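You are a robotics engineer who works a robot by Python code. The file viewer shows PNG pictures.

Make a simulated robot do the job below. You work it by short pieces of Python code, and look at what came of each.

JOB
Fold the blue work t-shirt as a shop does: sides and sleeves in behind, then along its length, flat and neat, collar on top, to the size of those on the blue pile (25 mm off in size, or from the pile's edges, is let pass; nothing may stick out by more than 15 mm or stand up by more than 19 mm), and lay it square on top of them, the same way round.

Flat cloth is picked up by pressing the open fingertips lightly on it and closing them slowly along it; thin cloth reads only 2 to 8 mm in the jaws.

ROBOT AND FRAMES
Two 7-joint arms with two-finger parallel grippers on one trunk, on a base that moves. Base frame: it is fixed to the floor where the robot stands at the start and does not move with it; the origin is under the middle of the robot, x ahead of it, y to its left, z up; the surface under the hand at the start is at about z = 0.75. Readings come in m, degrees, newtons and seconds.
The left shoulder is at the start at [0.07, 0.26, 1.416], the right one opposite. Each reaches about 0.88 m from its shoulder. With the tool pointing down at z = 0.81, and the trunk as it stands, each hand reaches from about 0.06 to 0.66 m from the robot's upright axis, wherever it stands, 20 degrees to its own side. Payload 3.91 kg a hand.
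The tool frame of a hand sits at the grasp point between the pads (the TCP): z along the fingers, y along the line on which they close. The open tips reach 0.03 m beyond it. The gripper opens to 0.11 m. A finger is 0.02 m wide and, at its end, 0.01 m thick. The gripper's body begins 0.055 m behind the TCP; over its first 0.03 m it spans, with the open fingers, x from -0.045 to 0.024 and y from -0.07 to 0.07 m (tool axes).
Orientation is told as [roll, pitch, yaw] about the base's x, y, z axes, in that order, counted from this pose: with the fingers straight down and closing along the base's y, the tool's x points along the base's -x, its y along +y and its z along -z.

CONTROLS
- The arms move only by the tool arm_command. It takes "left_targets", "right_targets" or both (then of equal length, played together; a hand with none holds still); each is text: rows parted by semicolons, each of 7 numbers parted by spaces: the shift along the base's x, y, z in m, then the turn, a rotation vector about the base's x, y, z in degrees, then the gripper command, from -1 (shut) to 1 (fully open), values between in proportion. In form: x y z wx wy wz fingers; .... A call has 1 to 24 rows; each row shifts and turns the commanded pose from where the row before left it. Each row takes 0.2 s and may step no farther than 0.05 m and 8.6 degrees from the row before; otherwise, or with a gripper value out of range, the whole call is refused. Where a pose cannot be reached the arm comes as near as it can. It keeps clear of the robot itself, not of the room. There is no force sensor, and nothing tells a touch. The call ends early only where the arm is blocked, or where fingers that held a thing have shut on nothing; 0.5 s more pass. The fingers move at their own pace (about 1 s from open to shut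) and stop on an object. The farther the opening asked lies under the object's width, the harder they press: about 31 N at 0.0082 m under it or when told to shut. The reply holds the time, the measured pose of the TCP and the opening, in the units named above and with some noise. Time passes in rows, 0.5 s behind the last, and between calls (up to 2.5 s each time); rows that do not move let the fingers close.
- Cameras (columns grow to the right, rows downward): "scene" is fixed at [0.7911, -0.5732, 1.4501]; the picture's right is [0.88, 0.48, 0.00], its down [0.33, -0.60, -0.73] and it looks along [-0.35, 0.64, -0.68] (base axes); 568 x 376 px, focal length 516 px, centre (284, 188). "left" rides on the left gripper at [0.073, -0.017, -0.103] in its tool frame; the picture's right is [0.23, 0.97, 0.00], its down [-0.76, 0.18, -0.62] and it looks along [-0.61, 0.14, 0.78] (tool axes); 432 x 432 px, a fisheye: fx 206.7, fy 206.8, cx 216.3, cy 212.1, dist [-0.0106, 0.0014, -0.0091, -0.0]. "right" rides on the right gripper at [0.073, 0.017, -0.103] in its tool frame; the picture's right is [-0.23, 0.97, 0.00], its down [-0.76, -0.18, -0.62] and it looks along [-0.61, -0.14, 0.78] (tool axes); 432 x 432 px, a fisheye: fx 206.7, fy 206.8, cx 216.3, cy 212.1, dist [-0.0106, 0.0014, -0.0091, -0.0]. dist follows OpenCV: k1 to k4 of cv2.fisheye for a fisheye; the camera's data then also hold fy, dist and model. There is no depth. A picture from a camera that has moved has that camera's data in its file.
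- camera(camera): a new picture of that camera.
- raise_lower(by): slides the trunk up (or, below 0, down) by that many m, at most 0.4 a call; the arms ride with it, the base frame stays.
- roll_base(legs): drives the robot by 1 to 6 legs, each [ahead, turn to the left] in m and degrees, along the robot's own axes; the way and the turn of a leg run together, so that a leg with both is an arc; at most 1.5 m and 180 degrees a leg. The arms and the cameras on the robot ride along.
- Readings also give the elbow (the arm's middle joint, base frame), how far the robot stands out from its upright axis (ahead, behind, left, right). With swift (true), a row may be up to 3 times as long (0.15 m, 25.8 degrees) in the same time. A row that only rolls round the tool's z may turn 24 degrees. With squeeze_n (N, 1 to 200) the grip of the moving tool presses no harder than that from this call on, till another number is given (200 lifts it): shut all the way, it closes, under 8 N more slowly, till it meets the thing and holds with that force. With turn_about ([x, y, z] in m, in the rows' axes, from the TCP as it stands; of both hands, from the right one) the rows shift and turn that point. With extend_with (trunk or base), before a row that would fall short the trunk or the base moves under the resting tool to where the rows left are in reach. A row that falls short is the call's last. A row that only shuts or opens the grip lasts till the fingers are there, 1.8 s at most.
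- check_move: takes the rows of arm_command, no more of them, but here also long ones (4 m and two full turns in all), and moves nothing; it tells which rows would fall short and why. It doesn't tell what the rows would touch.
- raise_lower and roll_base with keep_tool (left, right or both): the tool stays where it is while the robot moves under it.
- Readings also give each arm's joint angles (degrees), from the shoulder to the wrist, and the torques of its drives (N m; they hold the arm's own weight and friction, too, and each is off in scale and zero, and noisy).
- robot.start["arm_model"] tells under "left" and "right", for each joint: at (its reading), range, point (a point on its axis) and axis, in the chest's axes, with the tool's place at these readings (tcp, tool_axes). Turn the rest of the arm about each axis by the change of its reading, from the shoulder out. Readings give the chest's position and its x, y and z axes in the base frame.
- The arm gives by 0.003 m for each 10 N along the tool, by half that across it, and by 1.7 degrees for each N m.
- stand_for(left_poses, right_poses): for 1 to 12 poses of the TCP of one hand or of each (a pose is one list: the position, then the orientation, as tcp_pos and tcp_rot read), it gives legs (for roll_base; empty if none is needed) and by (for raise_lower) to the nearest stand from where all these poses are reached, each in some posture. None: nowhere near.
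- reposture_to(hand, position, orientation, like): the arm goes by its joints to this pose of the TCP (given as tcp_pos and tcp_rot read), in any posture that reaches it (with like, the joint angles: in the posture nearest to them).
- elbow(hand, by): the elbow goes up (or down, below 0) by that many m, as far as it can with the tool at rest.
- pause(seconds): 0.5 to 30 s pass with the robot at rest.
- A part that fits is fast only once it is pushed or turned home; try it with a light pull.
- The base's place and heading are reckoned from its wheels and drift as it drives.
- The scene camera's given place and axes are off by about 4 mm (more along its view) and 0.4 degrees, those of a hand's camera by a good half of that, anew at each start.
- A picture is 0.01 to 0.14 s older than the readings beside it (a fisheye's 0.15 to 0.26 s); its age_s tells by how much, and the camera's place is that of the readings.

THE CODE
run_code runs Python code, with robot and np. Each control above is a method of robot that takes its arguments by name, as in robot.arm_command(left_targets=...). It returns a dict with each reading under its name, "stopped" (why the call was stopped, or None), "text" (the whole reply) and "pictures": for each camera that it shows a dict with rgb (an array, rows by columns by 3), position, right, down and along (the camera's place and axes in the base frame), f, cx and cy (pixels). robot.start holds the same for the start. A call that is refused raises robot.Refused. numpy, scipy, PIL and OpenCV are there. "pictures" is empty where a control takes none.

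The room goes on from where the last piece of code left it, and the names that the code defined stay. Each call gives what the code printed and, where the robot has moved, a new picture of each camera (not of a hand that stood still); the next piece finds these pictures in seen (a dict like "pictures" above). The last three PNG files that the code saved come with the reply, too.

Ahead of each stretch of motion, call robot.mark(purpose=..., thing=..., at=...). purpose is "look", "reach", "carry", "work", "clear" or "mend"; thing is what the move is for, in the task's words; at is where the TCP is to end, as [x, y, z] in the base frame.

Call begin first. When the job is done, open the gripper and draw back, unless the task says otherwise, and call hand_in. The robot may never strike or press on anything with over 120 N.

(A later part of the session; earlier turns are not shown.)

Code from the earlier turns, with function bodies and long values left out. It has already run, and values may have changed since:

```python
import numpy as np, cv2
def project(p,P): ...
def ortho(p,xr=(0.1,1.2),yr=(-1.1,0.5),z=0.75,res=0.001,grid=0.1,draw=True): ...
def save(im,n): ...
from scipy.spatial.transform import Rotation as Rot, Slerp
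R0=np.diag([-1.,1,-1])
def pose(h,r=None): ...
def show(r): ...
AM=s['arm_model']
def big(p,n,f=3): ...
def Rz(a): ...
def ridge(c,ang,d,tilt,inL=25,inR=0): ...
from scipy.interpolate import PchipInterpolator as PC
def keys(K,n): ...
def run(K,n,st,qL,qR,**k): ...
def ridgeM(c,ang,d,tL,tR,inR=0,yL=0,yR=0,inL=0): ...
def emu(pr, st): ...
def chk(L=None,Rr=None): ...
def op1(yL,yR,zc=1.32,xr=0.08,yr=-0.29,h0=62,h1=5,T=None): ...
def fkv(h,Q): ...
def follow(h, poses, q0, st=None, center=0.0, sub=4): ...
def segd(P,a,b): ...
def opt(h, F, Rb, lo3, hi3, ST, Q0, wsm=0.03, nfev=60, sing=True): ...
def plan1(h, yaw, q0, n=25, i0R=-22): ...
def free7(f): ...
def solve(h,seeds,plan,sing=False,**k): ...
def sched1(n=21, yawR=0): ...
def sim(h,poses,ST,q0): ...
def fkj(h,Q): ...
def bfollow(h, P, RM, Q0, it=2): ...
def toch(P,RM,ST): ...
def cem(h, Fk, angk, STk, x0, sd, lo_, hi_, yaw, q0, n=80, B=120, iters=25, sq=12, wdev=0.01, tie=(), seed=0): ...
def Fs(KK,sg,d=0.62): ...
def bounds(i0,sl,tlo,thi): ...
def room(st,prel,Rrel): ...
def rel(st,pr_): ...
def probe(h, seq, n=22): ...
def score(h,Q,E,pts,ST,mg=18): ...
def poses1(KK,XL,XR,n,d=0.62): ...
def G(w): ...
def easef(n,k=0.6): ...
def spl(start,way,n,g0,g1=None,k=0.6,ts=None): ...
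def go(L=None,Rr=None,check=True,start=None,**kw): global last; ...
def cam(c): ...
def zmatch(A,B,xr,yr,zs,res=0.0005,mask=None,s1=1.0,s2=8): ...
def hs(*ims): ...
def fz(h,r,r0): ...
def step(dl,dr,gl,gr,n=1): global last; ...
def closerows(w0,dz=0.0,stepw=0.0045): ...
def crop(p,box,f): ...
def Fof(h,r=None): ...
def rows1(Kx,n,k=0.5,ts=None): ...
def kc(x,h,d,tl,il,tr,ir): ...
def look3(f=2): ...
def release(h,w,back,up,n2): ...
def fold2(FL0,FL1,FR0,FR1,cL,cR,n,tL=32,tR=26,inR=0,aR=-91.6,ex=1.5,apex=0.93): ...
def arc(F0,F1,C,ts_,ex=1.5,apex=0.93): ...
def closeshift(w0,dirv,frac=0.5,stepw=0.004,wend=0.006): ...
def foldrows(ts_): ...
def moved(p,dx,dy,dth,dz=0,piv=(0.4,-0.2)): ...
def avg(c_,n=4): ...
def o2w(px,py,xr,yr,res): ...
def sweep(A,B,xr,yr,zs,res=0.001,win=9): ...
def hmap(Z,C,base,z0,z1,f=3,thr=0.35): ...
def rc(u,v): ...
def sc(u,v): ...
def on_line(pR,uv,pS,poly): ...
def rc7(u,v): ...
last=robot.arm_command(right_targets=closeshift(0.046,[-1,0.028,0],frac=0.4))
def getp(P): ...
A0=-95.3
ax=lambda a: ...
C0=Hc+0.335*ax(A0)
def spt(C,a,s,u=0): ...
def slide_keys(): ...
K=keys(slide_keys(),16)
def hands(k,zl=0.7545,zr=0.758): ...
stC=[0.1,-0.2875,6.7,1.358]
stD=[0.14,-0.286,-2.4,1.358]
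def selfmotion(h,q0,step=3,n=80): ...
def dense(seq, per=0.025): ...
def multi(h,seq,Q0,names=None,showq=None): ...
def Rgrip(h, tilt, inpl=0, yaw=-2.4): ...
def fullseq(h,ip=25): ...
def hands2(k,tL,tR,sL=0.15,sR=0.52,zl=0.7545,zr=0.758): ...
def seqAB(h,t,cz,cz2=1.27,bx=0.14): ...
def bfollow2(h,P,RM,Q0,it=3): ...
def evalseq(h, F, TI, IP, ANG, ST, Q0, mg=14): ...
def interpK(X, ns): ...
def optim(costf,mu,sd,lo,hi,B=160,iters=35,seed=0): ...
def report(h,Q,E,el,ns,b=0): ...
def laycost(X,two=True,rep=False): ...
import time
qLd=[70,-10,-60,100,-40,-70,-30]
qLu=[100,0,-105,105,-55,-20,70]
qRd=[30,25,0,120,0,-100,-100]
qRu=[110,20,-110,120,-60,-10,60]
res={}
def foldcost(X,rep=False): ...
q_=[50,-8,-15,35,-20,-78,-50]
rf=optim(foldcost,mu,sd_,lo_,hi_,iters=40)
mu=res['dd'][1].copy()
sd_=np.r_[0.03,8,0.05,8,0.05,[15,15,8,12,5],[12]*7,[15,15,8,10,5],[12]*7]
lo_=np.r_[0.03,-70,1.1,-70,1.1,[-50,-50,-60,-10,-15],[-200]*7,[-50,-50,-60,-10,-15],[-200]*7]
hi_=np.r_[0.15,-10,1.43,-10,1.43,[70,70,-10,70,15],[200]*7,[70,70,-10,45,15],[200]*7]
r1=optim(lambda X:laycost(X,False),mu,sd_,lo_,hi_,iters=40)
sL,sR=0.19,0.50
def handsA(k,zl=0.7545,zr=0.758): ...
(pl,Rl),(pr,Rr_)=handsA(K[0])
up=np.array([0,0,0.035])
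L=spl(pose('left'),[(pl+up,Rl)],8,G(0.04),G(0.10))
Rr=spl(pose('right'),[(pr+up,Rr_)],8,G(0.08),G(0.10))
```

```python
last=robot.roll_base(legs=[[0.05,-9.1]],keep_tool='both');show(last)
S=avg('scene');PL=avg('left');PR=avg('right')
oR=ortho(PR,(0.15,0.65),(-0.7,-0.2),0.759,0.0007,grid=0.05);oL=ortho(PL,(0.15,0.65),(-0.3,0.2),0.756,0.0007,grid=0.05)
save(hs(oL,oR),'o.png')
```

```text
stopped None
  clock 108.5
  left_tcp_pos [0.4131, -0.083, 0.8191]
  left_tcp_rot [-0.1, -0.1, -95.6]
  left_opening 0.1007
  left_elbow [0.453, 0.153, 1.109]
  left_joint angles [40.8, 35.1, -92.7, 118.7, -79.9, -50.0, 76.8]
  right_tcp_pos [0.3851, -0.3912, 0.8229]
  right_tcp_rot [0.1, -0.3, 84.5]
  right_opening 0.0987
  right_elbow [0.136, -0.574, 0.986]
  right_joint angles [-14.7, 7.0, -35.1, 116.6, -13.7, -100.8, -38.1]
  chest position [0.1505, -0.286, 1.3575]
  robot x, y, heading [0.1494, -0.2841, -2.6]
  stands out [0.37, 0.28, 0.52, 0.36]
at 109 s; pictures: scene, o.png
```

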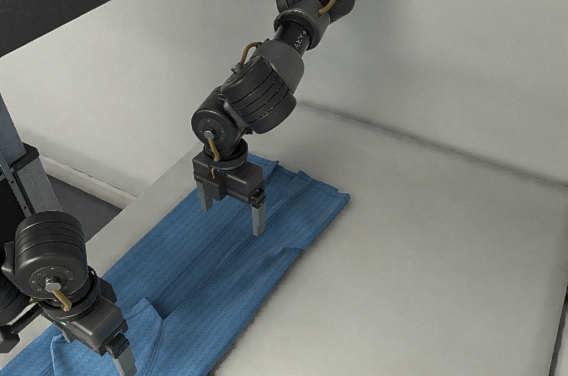

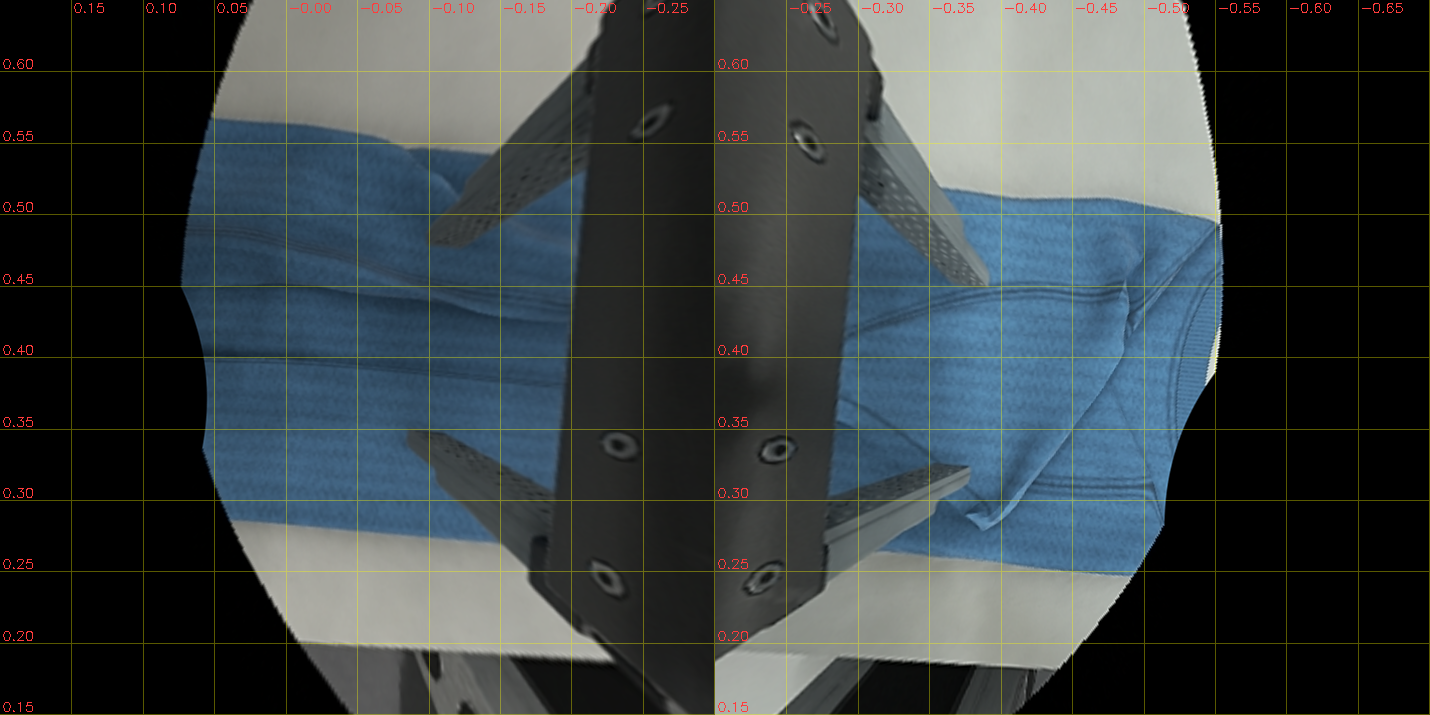

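```python
stD=[0.1505,-0.286,-2.6,1.3575]
(pl,Rl),(pr,Rr_)=handsA(K[0]);r0=last
g10=G(0.10)
r=go(spl(pose('left'),[(pl,Rl)],4,g10),spl(pose('right'),[(pr,Rr_)],4,g10))
print(fz('left',r,r0),fz('right',r,r0))
```

```text
stopped None
  clock 109.7
  left_tcp_pos [0.4126, -0.0814, 0.7854]
  left_tcp_rot [0.0, 0.0, -95.5]
  left_opening 0.1003
  left_elbow [0.445, 0.157, 1.105]
  left_joint angles [39.5, 35.8, -96.2, 112.1, -67.3, -50.7, 64.9]
  right_tcp_pos [0.3838, -0.3903, 0.7884]
  right_tcp_rot [0.1, -0.3, 84.5]
  right_opening 0.0987
  right_elbow [0.143, -0.585, 0.986]
  right_joint angles [-13.5, 8.7, -37.1, 110.3, -14.0, -94.3, -35.1]
  chest position [0.1502, -0.2864, 1.358]
  robot x, y, heading [0.1495, -0.2841, -2.6]
  stands out [0.37, 0.28, 0.52, 0.37]
   left off by mm [0.2 0.3 0.9] deg 0.2
   right off by mm [-0.   0.1  0.4] deg 0.4
(1.2755270768732099, array([-0.5,  0.4, -0.1,  0. ,  0. , -0.1, -0.1])) (0.42266751044872125, array([ 0.5,  0.6,  0.1, -0.1, -0. , -0.2,  0. ]))
at 110 s; pictures: scene, right, left
```

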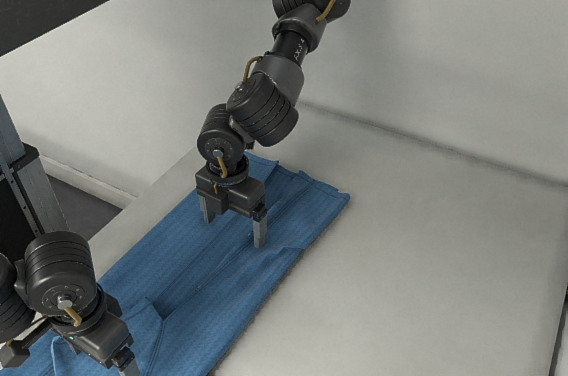

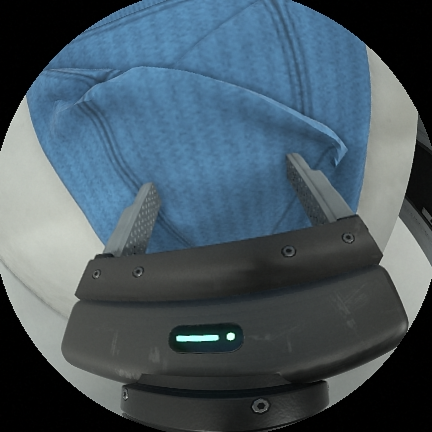

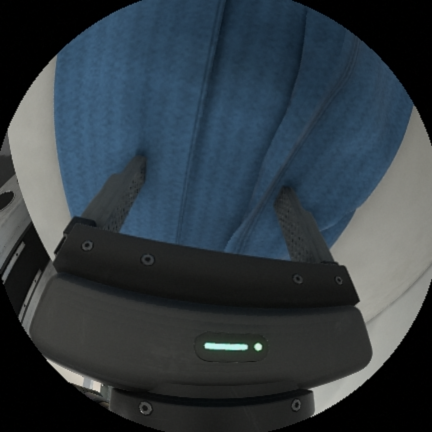

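```python
A1=-182.6
C1=np.array([0.157,-0.29])-(0.668-0.335)*ax(A1)
KS=np.array([[C0[0],C0[1],A0],[0.455,-0.24,A0-20],[0.512,-0.265,A0-42],[0.538,-0.289,A0-66],[0.526,-0.301,A0-83],[C1[0],C1[1],A1]])
fK=PC(np.array([0,1,2,3,3.8,4.3]),KS)
def slideRows(t0,t1,n,zl=0.7535,zr=0.7565,k=0.5):
    P=[handsA(fK(t0+(t1-t0)*t),zl,zr) for t in easef(n,k)]
    return [(p[0][0],p[0][1],g10) for p in P],[(p[1][0],p[1][1],g10) for p in P]
cmd={'left':(pl,Rl),'right':(pr,Rr_)}
PLa,PRa=avg('left'),avg('right')
robot.mark(purpose='work',thing='blue work t-shirt',at=[float(v) for v in handsA(KS[-1])[0][0]])
L,Rr=slideRows(0,1.3,13)
r=go(L,Rr,start=cmd)
if r is not None: cmd={'left':L[-1][:2],'right':Rr[-1][:2]}
PL,PR=avg('left'),avg('right')
save(np.vstack([hs(PLa['rgb'],PRa['rgb']),hs(PL['rgb'],PR['rgb'])]),'h.png')
```

```text
stopped None
  clock 112.9
  left_tcp_pos [0.5491, -0.1233, 0.785]
  left_tcp_rot [-0.2, 0.0, -121.6]
  left_opening 0.1003
  left_elbow [0.51, 0.097, 1.133]
  left_joint angles [50.7, 26.2, -94.3, 90.7, -66.6, -34.8, 29.6]
  right_tcp_pos [0.3862, -0.3874, 0.787]
  right_tcp_rot [-0.1, -0.2, 58.3]
  right_opening 0.0987
  right_elbow [0.153, -0.594, 0.985]
  right_joint angles [-11.7, 10.3, -41.9, 109.7, -4.6, -94.0, -13.4]
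  chest position [0.15, -0.2862, 1.3579]
  robot x, y, heading [0.1494, -0.2841, -2.6]
  stands out [0.5, 0.28, 0.47, 0.38]
   left off by mm [-0.4 -0.2  1.5] deg 0.2
   right off by mm [-0.5 -0.5  0.5] deg 0.2
at 113 s; pictures: scene, right, left, h.png
```

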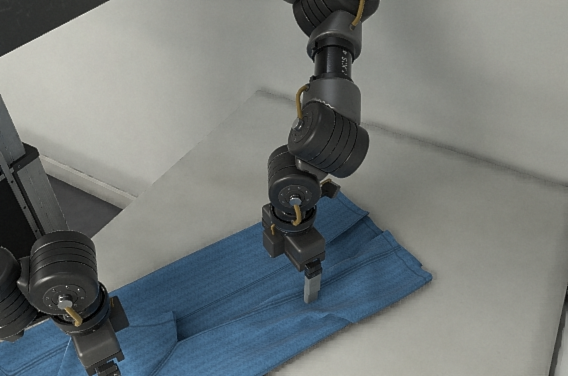

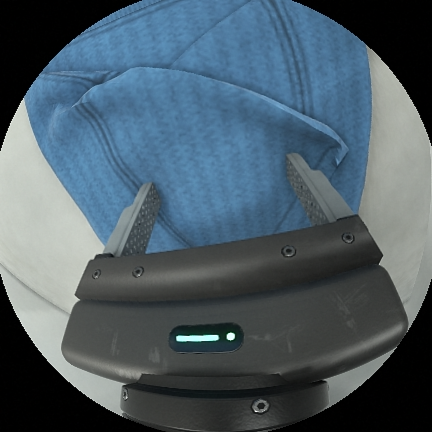

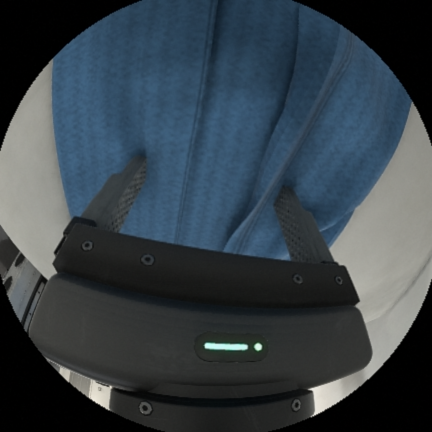

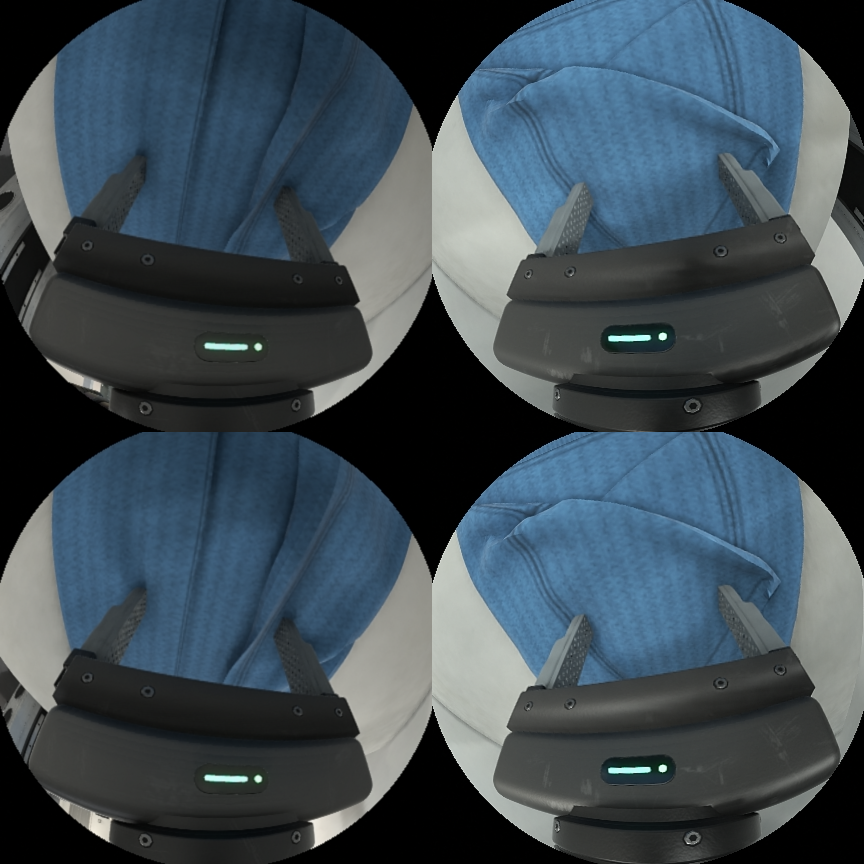

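```python
L,Rr=slideRows(1.3,4.3,24,k=0.4)
r=go(L,Rr,start=cmd)
if r is not None: cmd={'left':L[-1][:2],'right':Rr[-1][:2]}
PL,PR,S=avg('left'),avg('right'),avg('scene')
save(np.vstack([hs(PLa['rgb'],PRa['rgb']),hs(PL['rgb'],PR['rgb'])]),'h.png');big(S,'s.png',2)
save(ortho(moved(S,0,-0.03,-2.4),(0.05,1.0),(-0.6,0.05),0.755,0.001),'o.png')
```

```text
stopped None
  clock 118.1
  left_tcp_pos [0.6348, -0.3118, 0.7852]
  left_tcp_rot [0.1, 0.4, 177.4]
  left_opening 0.1007
  left_elbow [0.5471, -0.129, 1.17]
  left_joint angles [61.3, -8.6, -109.9, 49.0, -59.9, -12.2, -30.7]
  right_tcp_pos [0.3252, -0.2975, 0.7871]
  right_tcp_rot [-0.1, -0.3, -2.4]
  right_opening 0.0987
  right_elbow [0.214, -0.584, 0.979]
  right_joint angles [-0.1, 9.8, -76.3, 104.8, 19.8, -95.6, 56.6]
  chest position [0.1502, -0.2862, 1.357]
  robot x, y, heading [0.1495, -0.2841, -2.6]
  stands out [0.58, 0.28, 0.32, 0.36]
   left off by mm [ 0.3 -0.1  1.7] deg 0.4
   right off by mm [0.4 0.1 0.6] deg 0.4
at 118 s; pictures: scene, right, left, h.png, s.png, o.png
```

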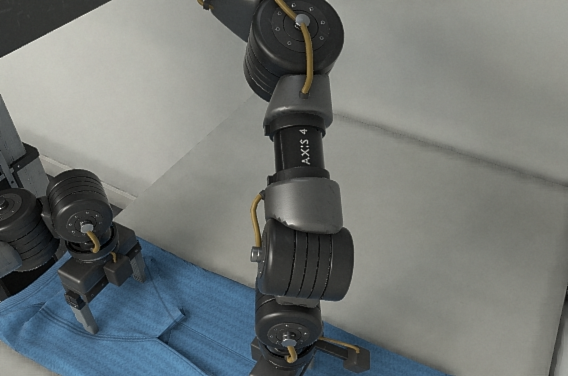

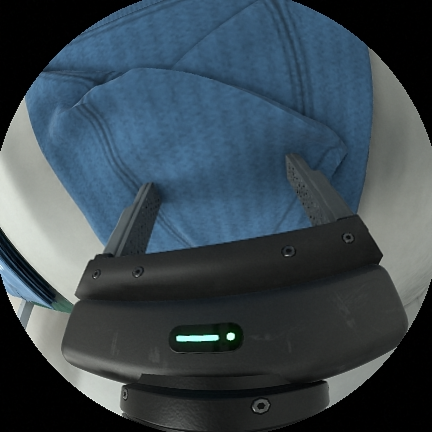

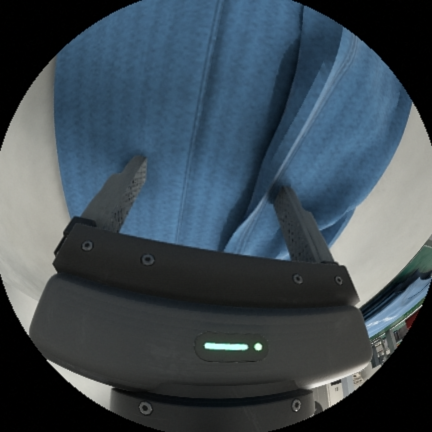

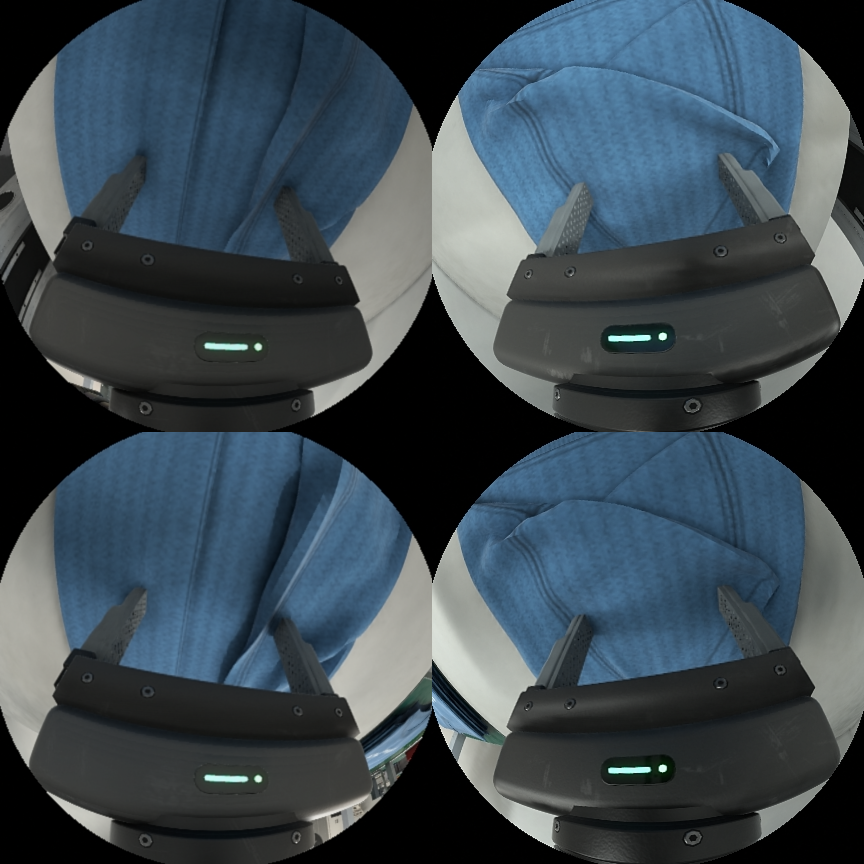

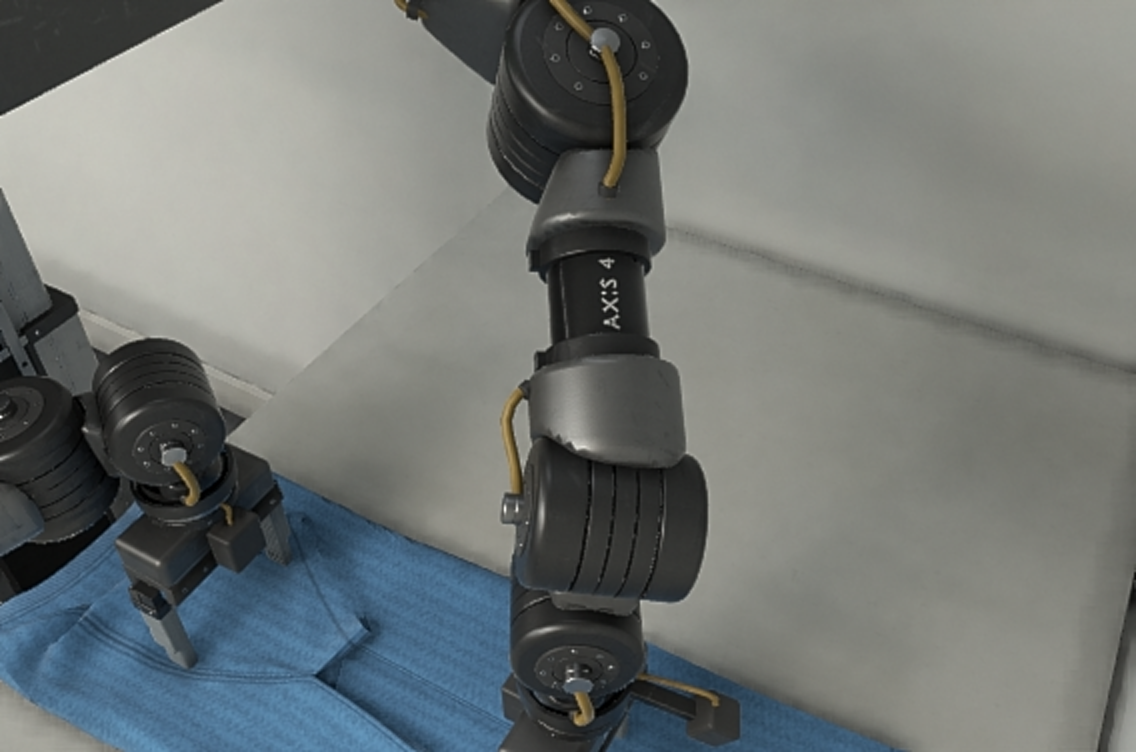

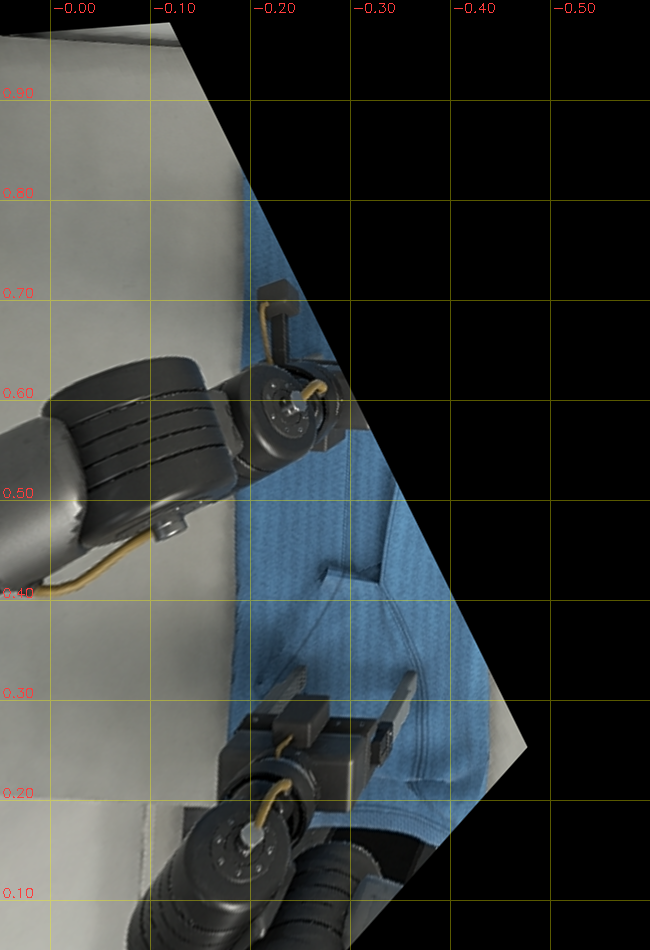

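```python
S=avg('scene',8)
save(crop(S,(0,200,200,376),6),'c.png')
# register the scene camera on the right fingertips
p,R=pose('right')
tips=[p+R.apply([sx*0.01,sy*0.0545,-0.03]) for sy in (1,-1) for sx in (1,-1)]
for dx,dy in ((0,-0.03),(-0.003,-0.022)):
    print([np.round(project(moved(S,dx,dy,-2.4),t),1) for t in tips])
save(hs(ortho(PR,(0.1,0.45),(-0.5,-0.1),0.757,0.0005,grid=0.05),ortho(moved(S,-0.003,-0.022,-2.4),(0.1,0.45),(-0.5,-0.1),0.757,0.0005,grid=0.05)),'o.png')
```

```text
[array([148.3, 277.2]), array([139. , 272.6]), array([102. , 327.5]), array([ 92.3, 322.1])]
[array([146.8, 281.3]), array([137.4, 276.7]), array([100. , 332.4]), array([ 90.2, 326.9])]
at 118 s; pictures: c.png, o.png
```

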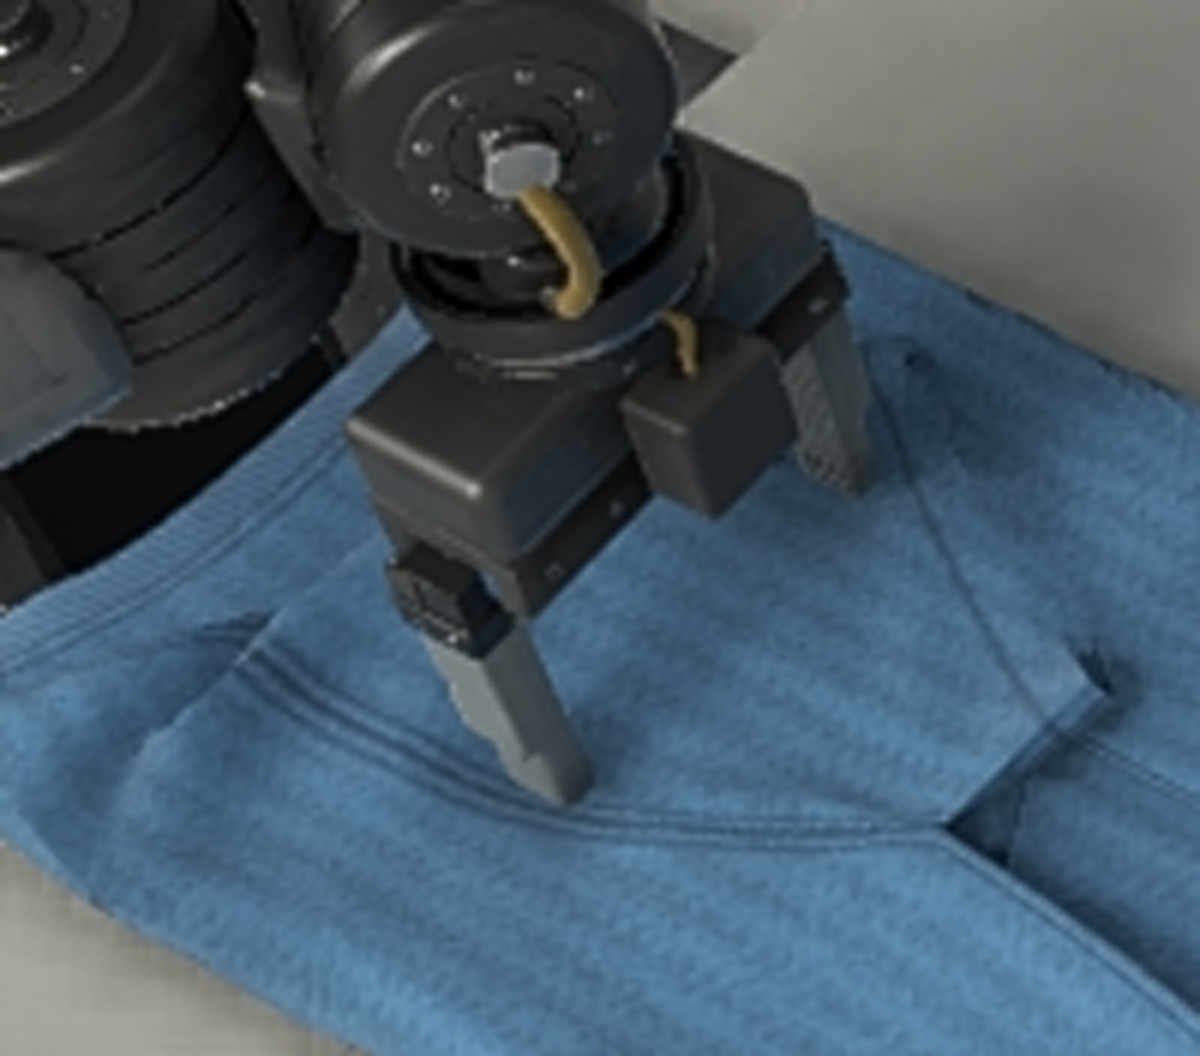

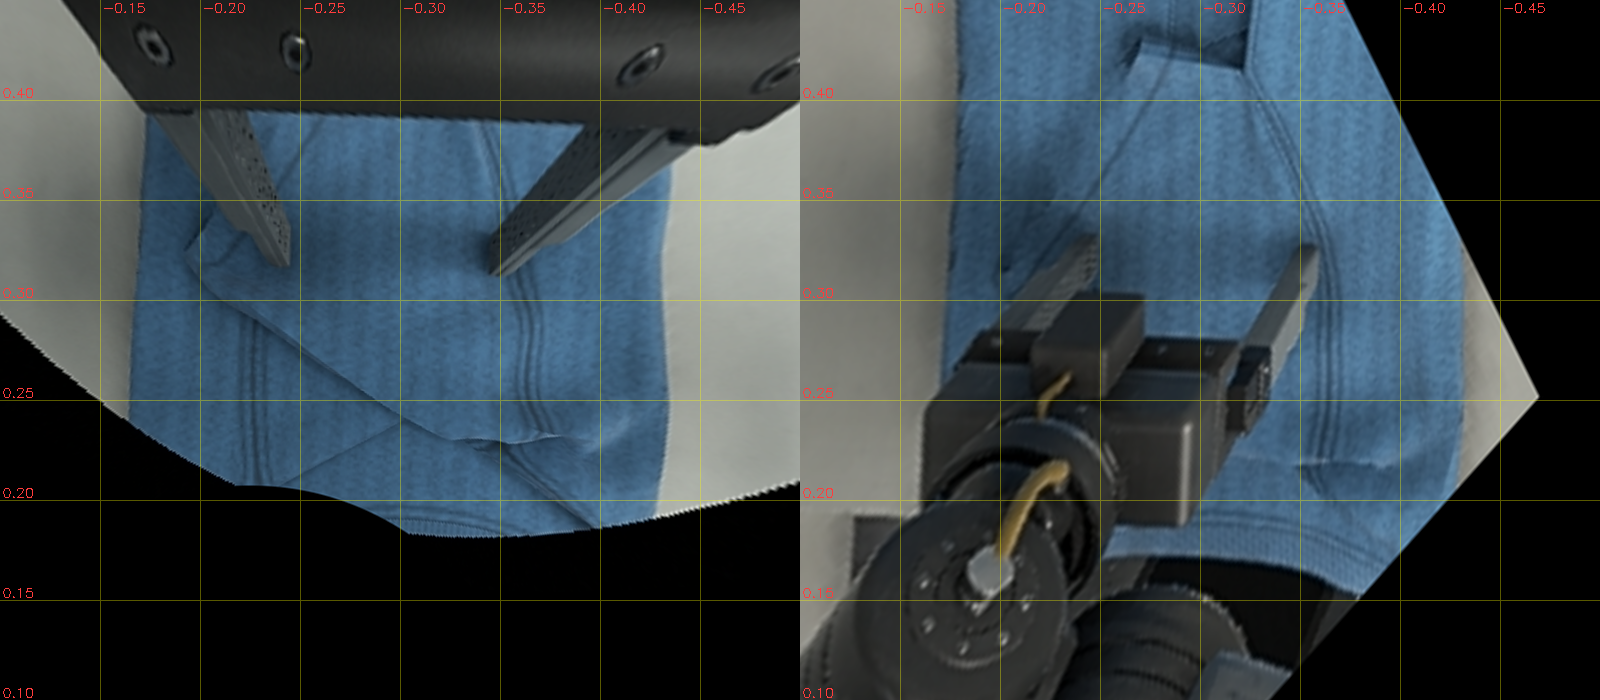

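```python
d=0.022*np.r_[ax(A1),0]
L=spl(cmd['left'],[(cmd['left'][0]+d,cmd['left'][1])],5,g10);Rr=spl(cmd['right'],[(cmd['right'][0]+d,cmd['right'][1])],5,g10)
r=go(L,Rr,start=cmd)
if r is not None: cmd={'left':L[-1][:2],'right':Rr[-1][:2]}
S2=avg('scene',8);SR=lambda s:moved(s,-0.003,-0.022,-2.4)
save(hs(crop(S,(0,200,130,376),5),crop(S2,(0,200,130,376),5)),'c.png')
save(hs(ortho(SR(S),(0.1,0.45),(-0.5,-0.1),0.757,0.0005,grid=0.05),ortho(SR(S2),(0.1,0.45),(-0.5,-0.1),0.757,0.0005,grid=0.05)),'o.png')
```

```text
stopped None
  clock 119.9
  left_tcp_pos [0.613, -0.3111, 0.785]
  left_tcp_rot [0.1, 0.3, 177.4]
  left_opening 0.1007
  left_elbow [0.548, -0.116, 1.166]
  left_joint angles [60.7, -6.6, -109.2, 55.8, -60.9, -15.9, -26.8]
  right_tcp_pos [0.3032, -0.2962, 0.787]
  right_tcp_rot [-0.1, -0.3, -2.4]
  right_opening 0.0987
  right_elbow [0.215, -0.591, 0.98]
  right_joint angles [0.5, 10.9, -81.0, 105.7, 20.3, -95.5, 60.8]
  chest position [0.1505, -0.2863, 1.357]
  robot x, y, heading [0.1495, -0.2841, -2.6]
  stands out [0.56, 0.28, 0.32, 0.36]
   left off by mm [ 0.5 -0.4  1.5] deg 0.3
   right off by mm [0.4 0.4 0.5] deg 0.4
at 120 s; pictures: scene, right, left, c.png, o.png
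```

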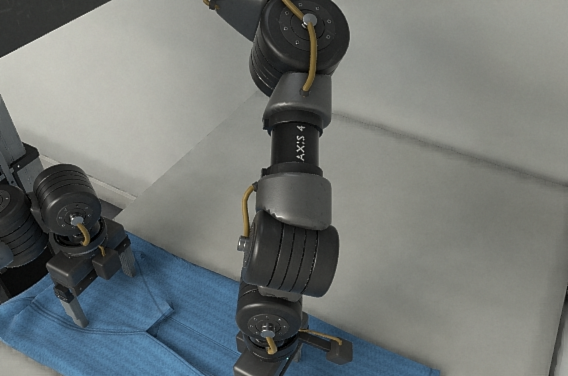

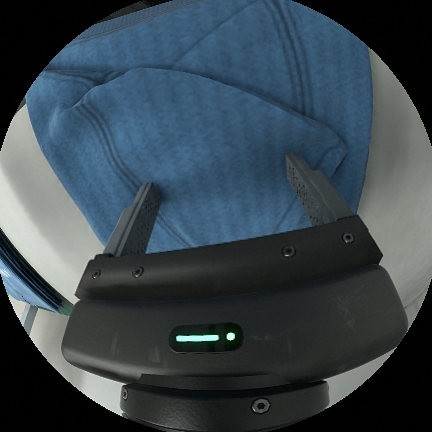

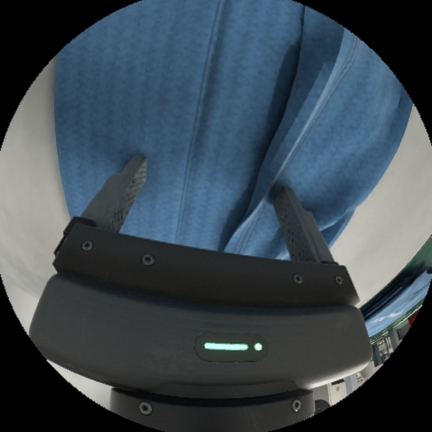

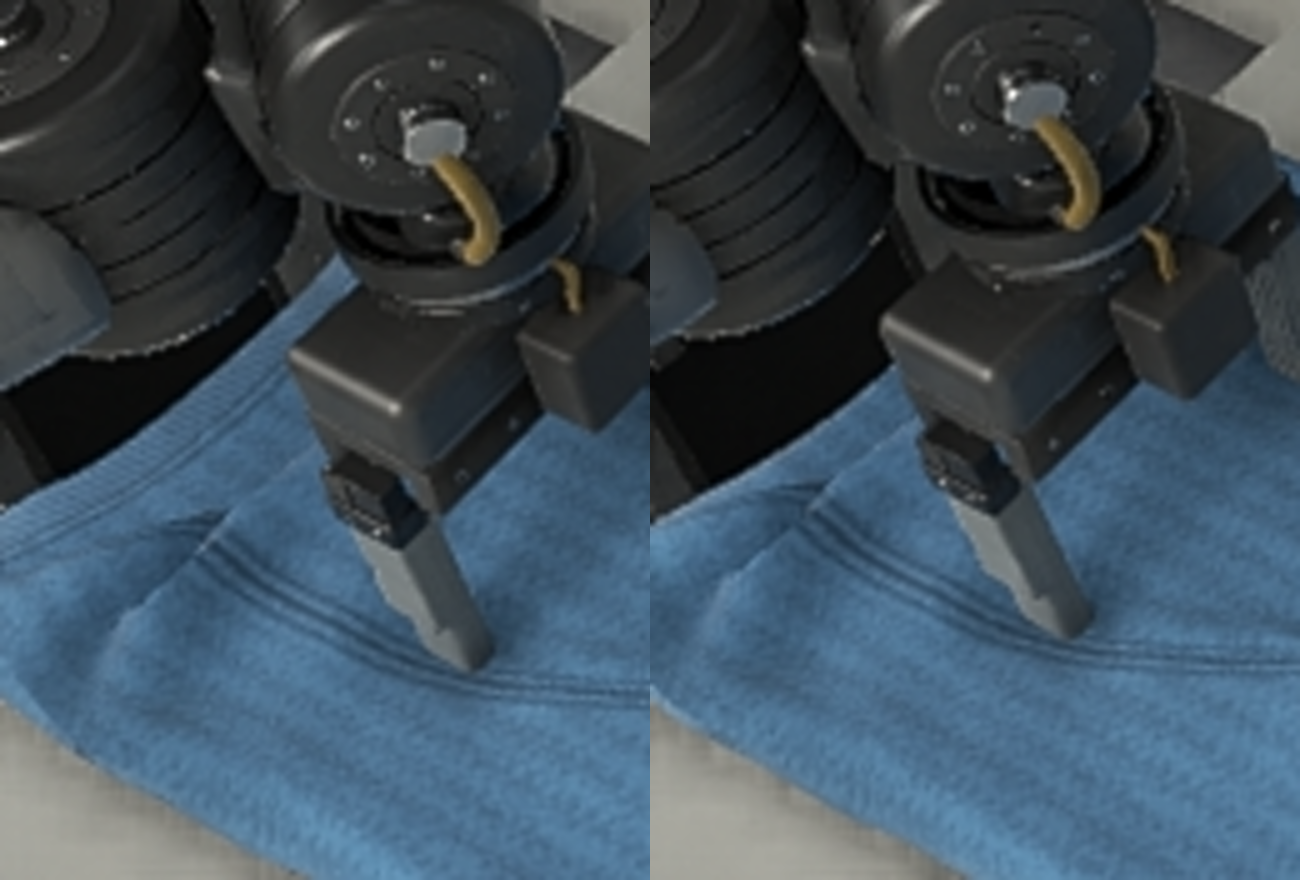

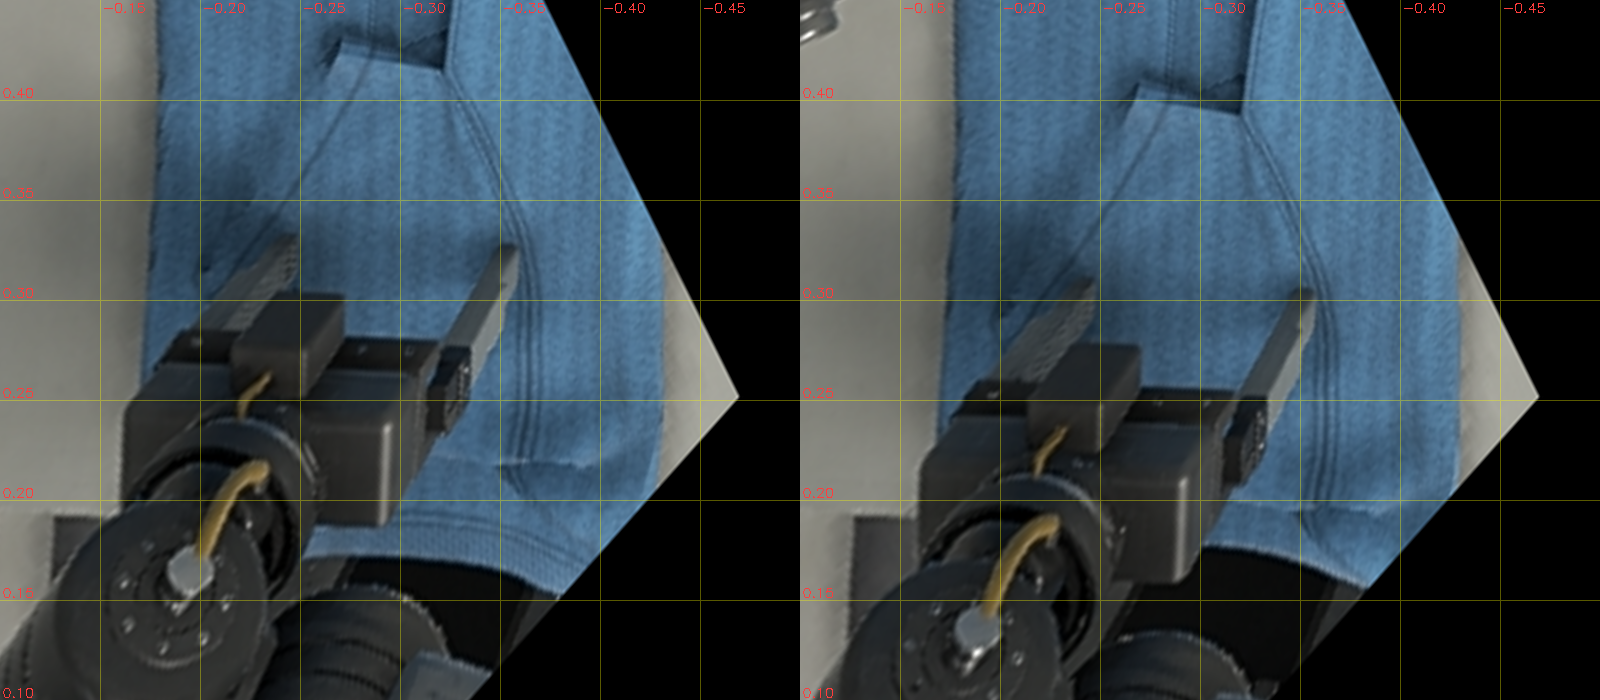

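```python
PRa=avg('right')
robot.mark(purpose='clear',thing='blue work t-shirt',at=[0.30,-0.30,0.865])
Rr=spl(cmd['right'],[(cmd['right'][0]+[0,0,0.02],cmd['right'][1]),(np.array([0.303,-0.305,0.865]),Rz(5))],6,g10,G(0.08))
r=go(None,Rr,start=cmd)
PRb=avg('right',6);S3=avg('scene',6)
save(hs(crop(PRa,(0,0,432,160),2),crop(PRb,(0,0,432,160),2)),'c0.png')
save(np.vstack([crop(PRb,(40,0,400,130),4)]),'c.png')
save(hs(ortho(PRb,(0.1,0.45),(-0.5,-0.1),0.757,0.0005,grid=0.05),ortho(SR(S3),(0.1,0.45),(-0.5,-0.1),0.757,0.0005,grid=0.05)),'o.png')
```

```text
stopped None
  clock 121.8
  left_tcp_pos [0.6125, -0.311, 0.785]
  left_tcp_rot [0.1, 0.3, 177.4]
  left_opening 0.1007
  left_elbow [0.548, -0.116, 1.166]
  left_joint angles [60.7, -6.6, -109.1, 55.9, -60.9, -16.0, -26.7]
  right_tcp_pos [0.303, -0.3052, 0.8649]
  right_tcp_rot [0.1, -0.2, 4.9]
  right_opening 0.0795
  right_elbow [0.24, -0.599, 0.982]
  right_joint angles [4.6, 12.0, -83.5, 120.5, 17.3, -109.8, 59.8]
  chest position [0.1503, -0.2862, 1.357]
  robot x, y, heading [0.1494, -0.2841, -2.6]
  stands out [0.56, 0.28, 0.32, 0.38]
   right off by mm [ 0.  -0.2 -0.1] deg 0.2
at 122 s; pictures: scene, right, c0.png, c.png, o.png
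```

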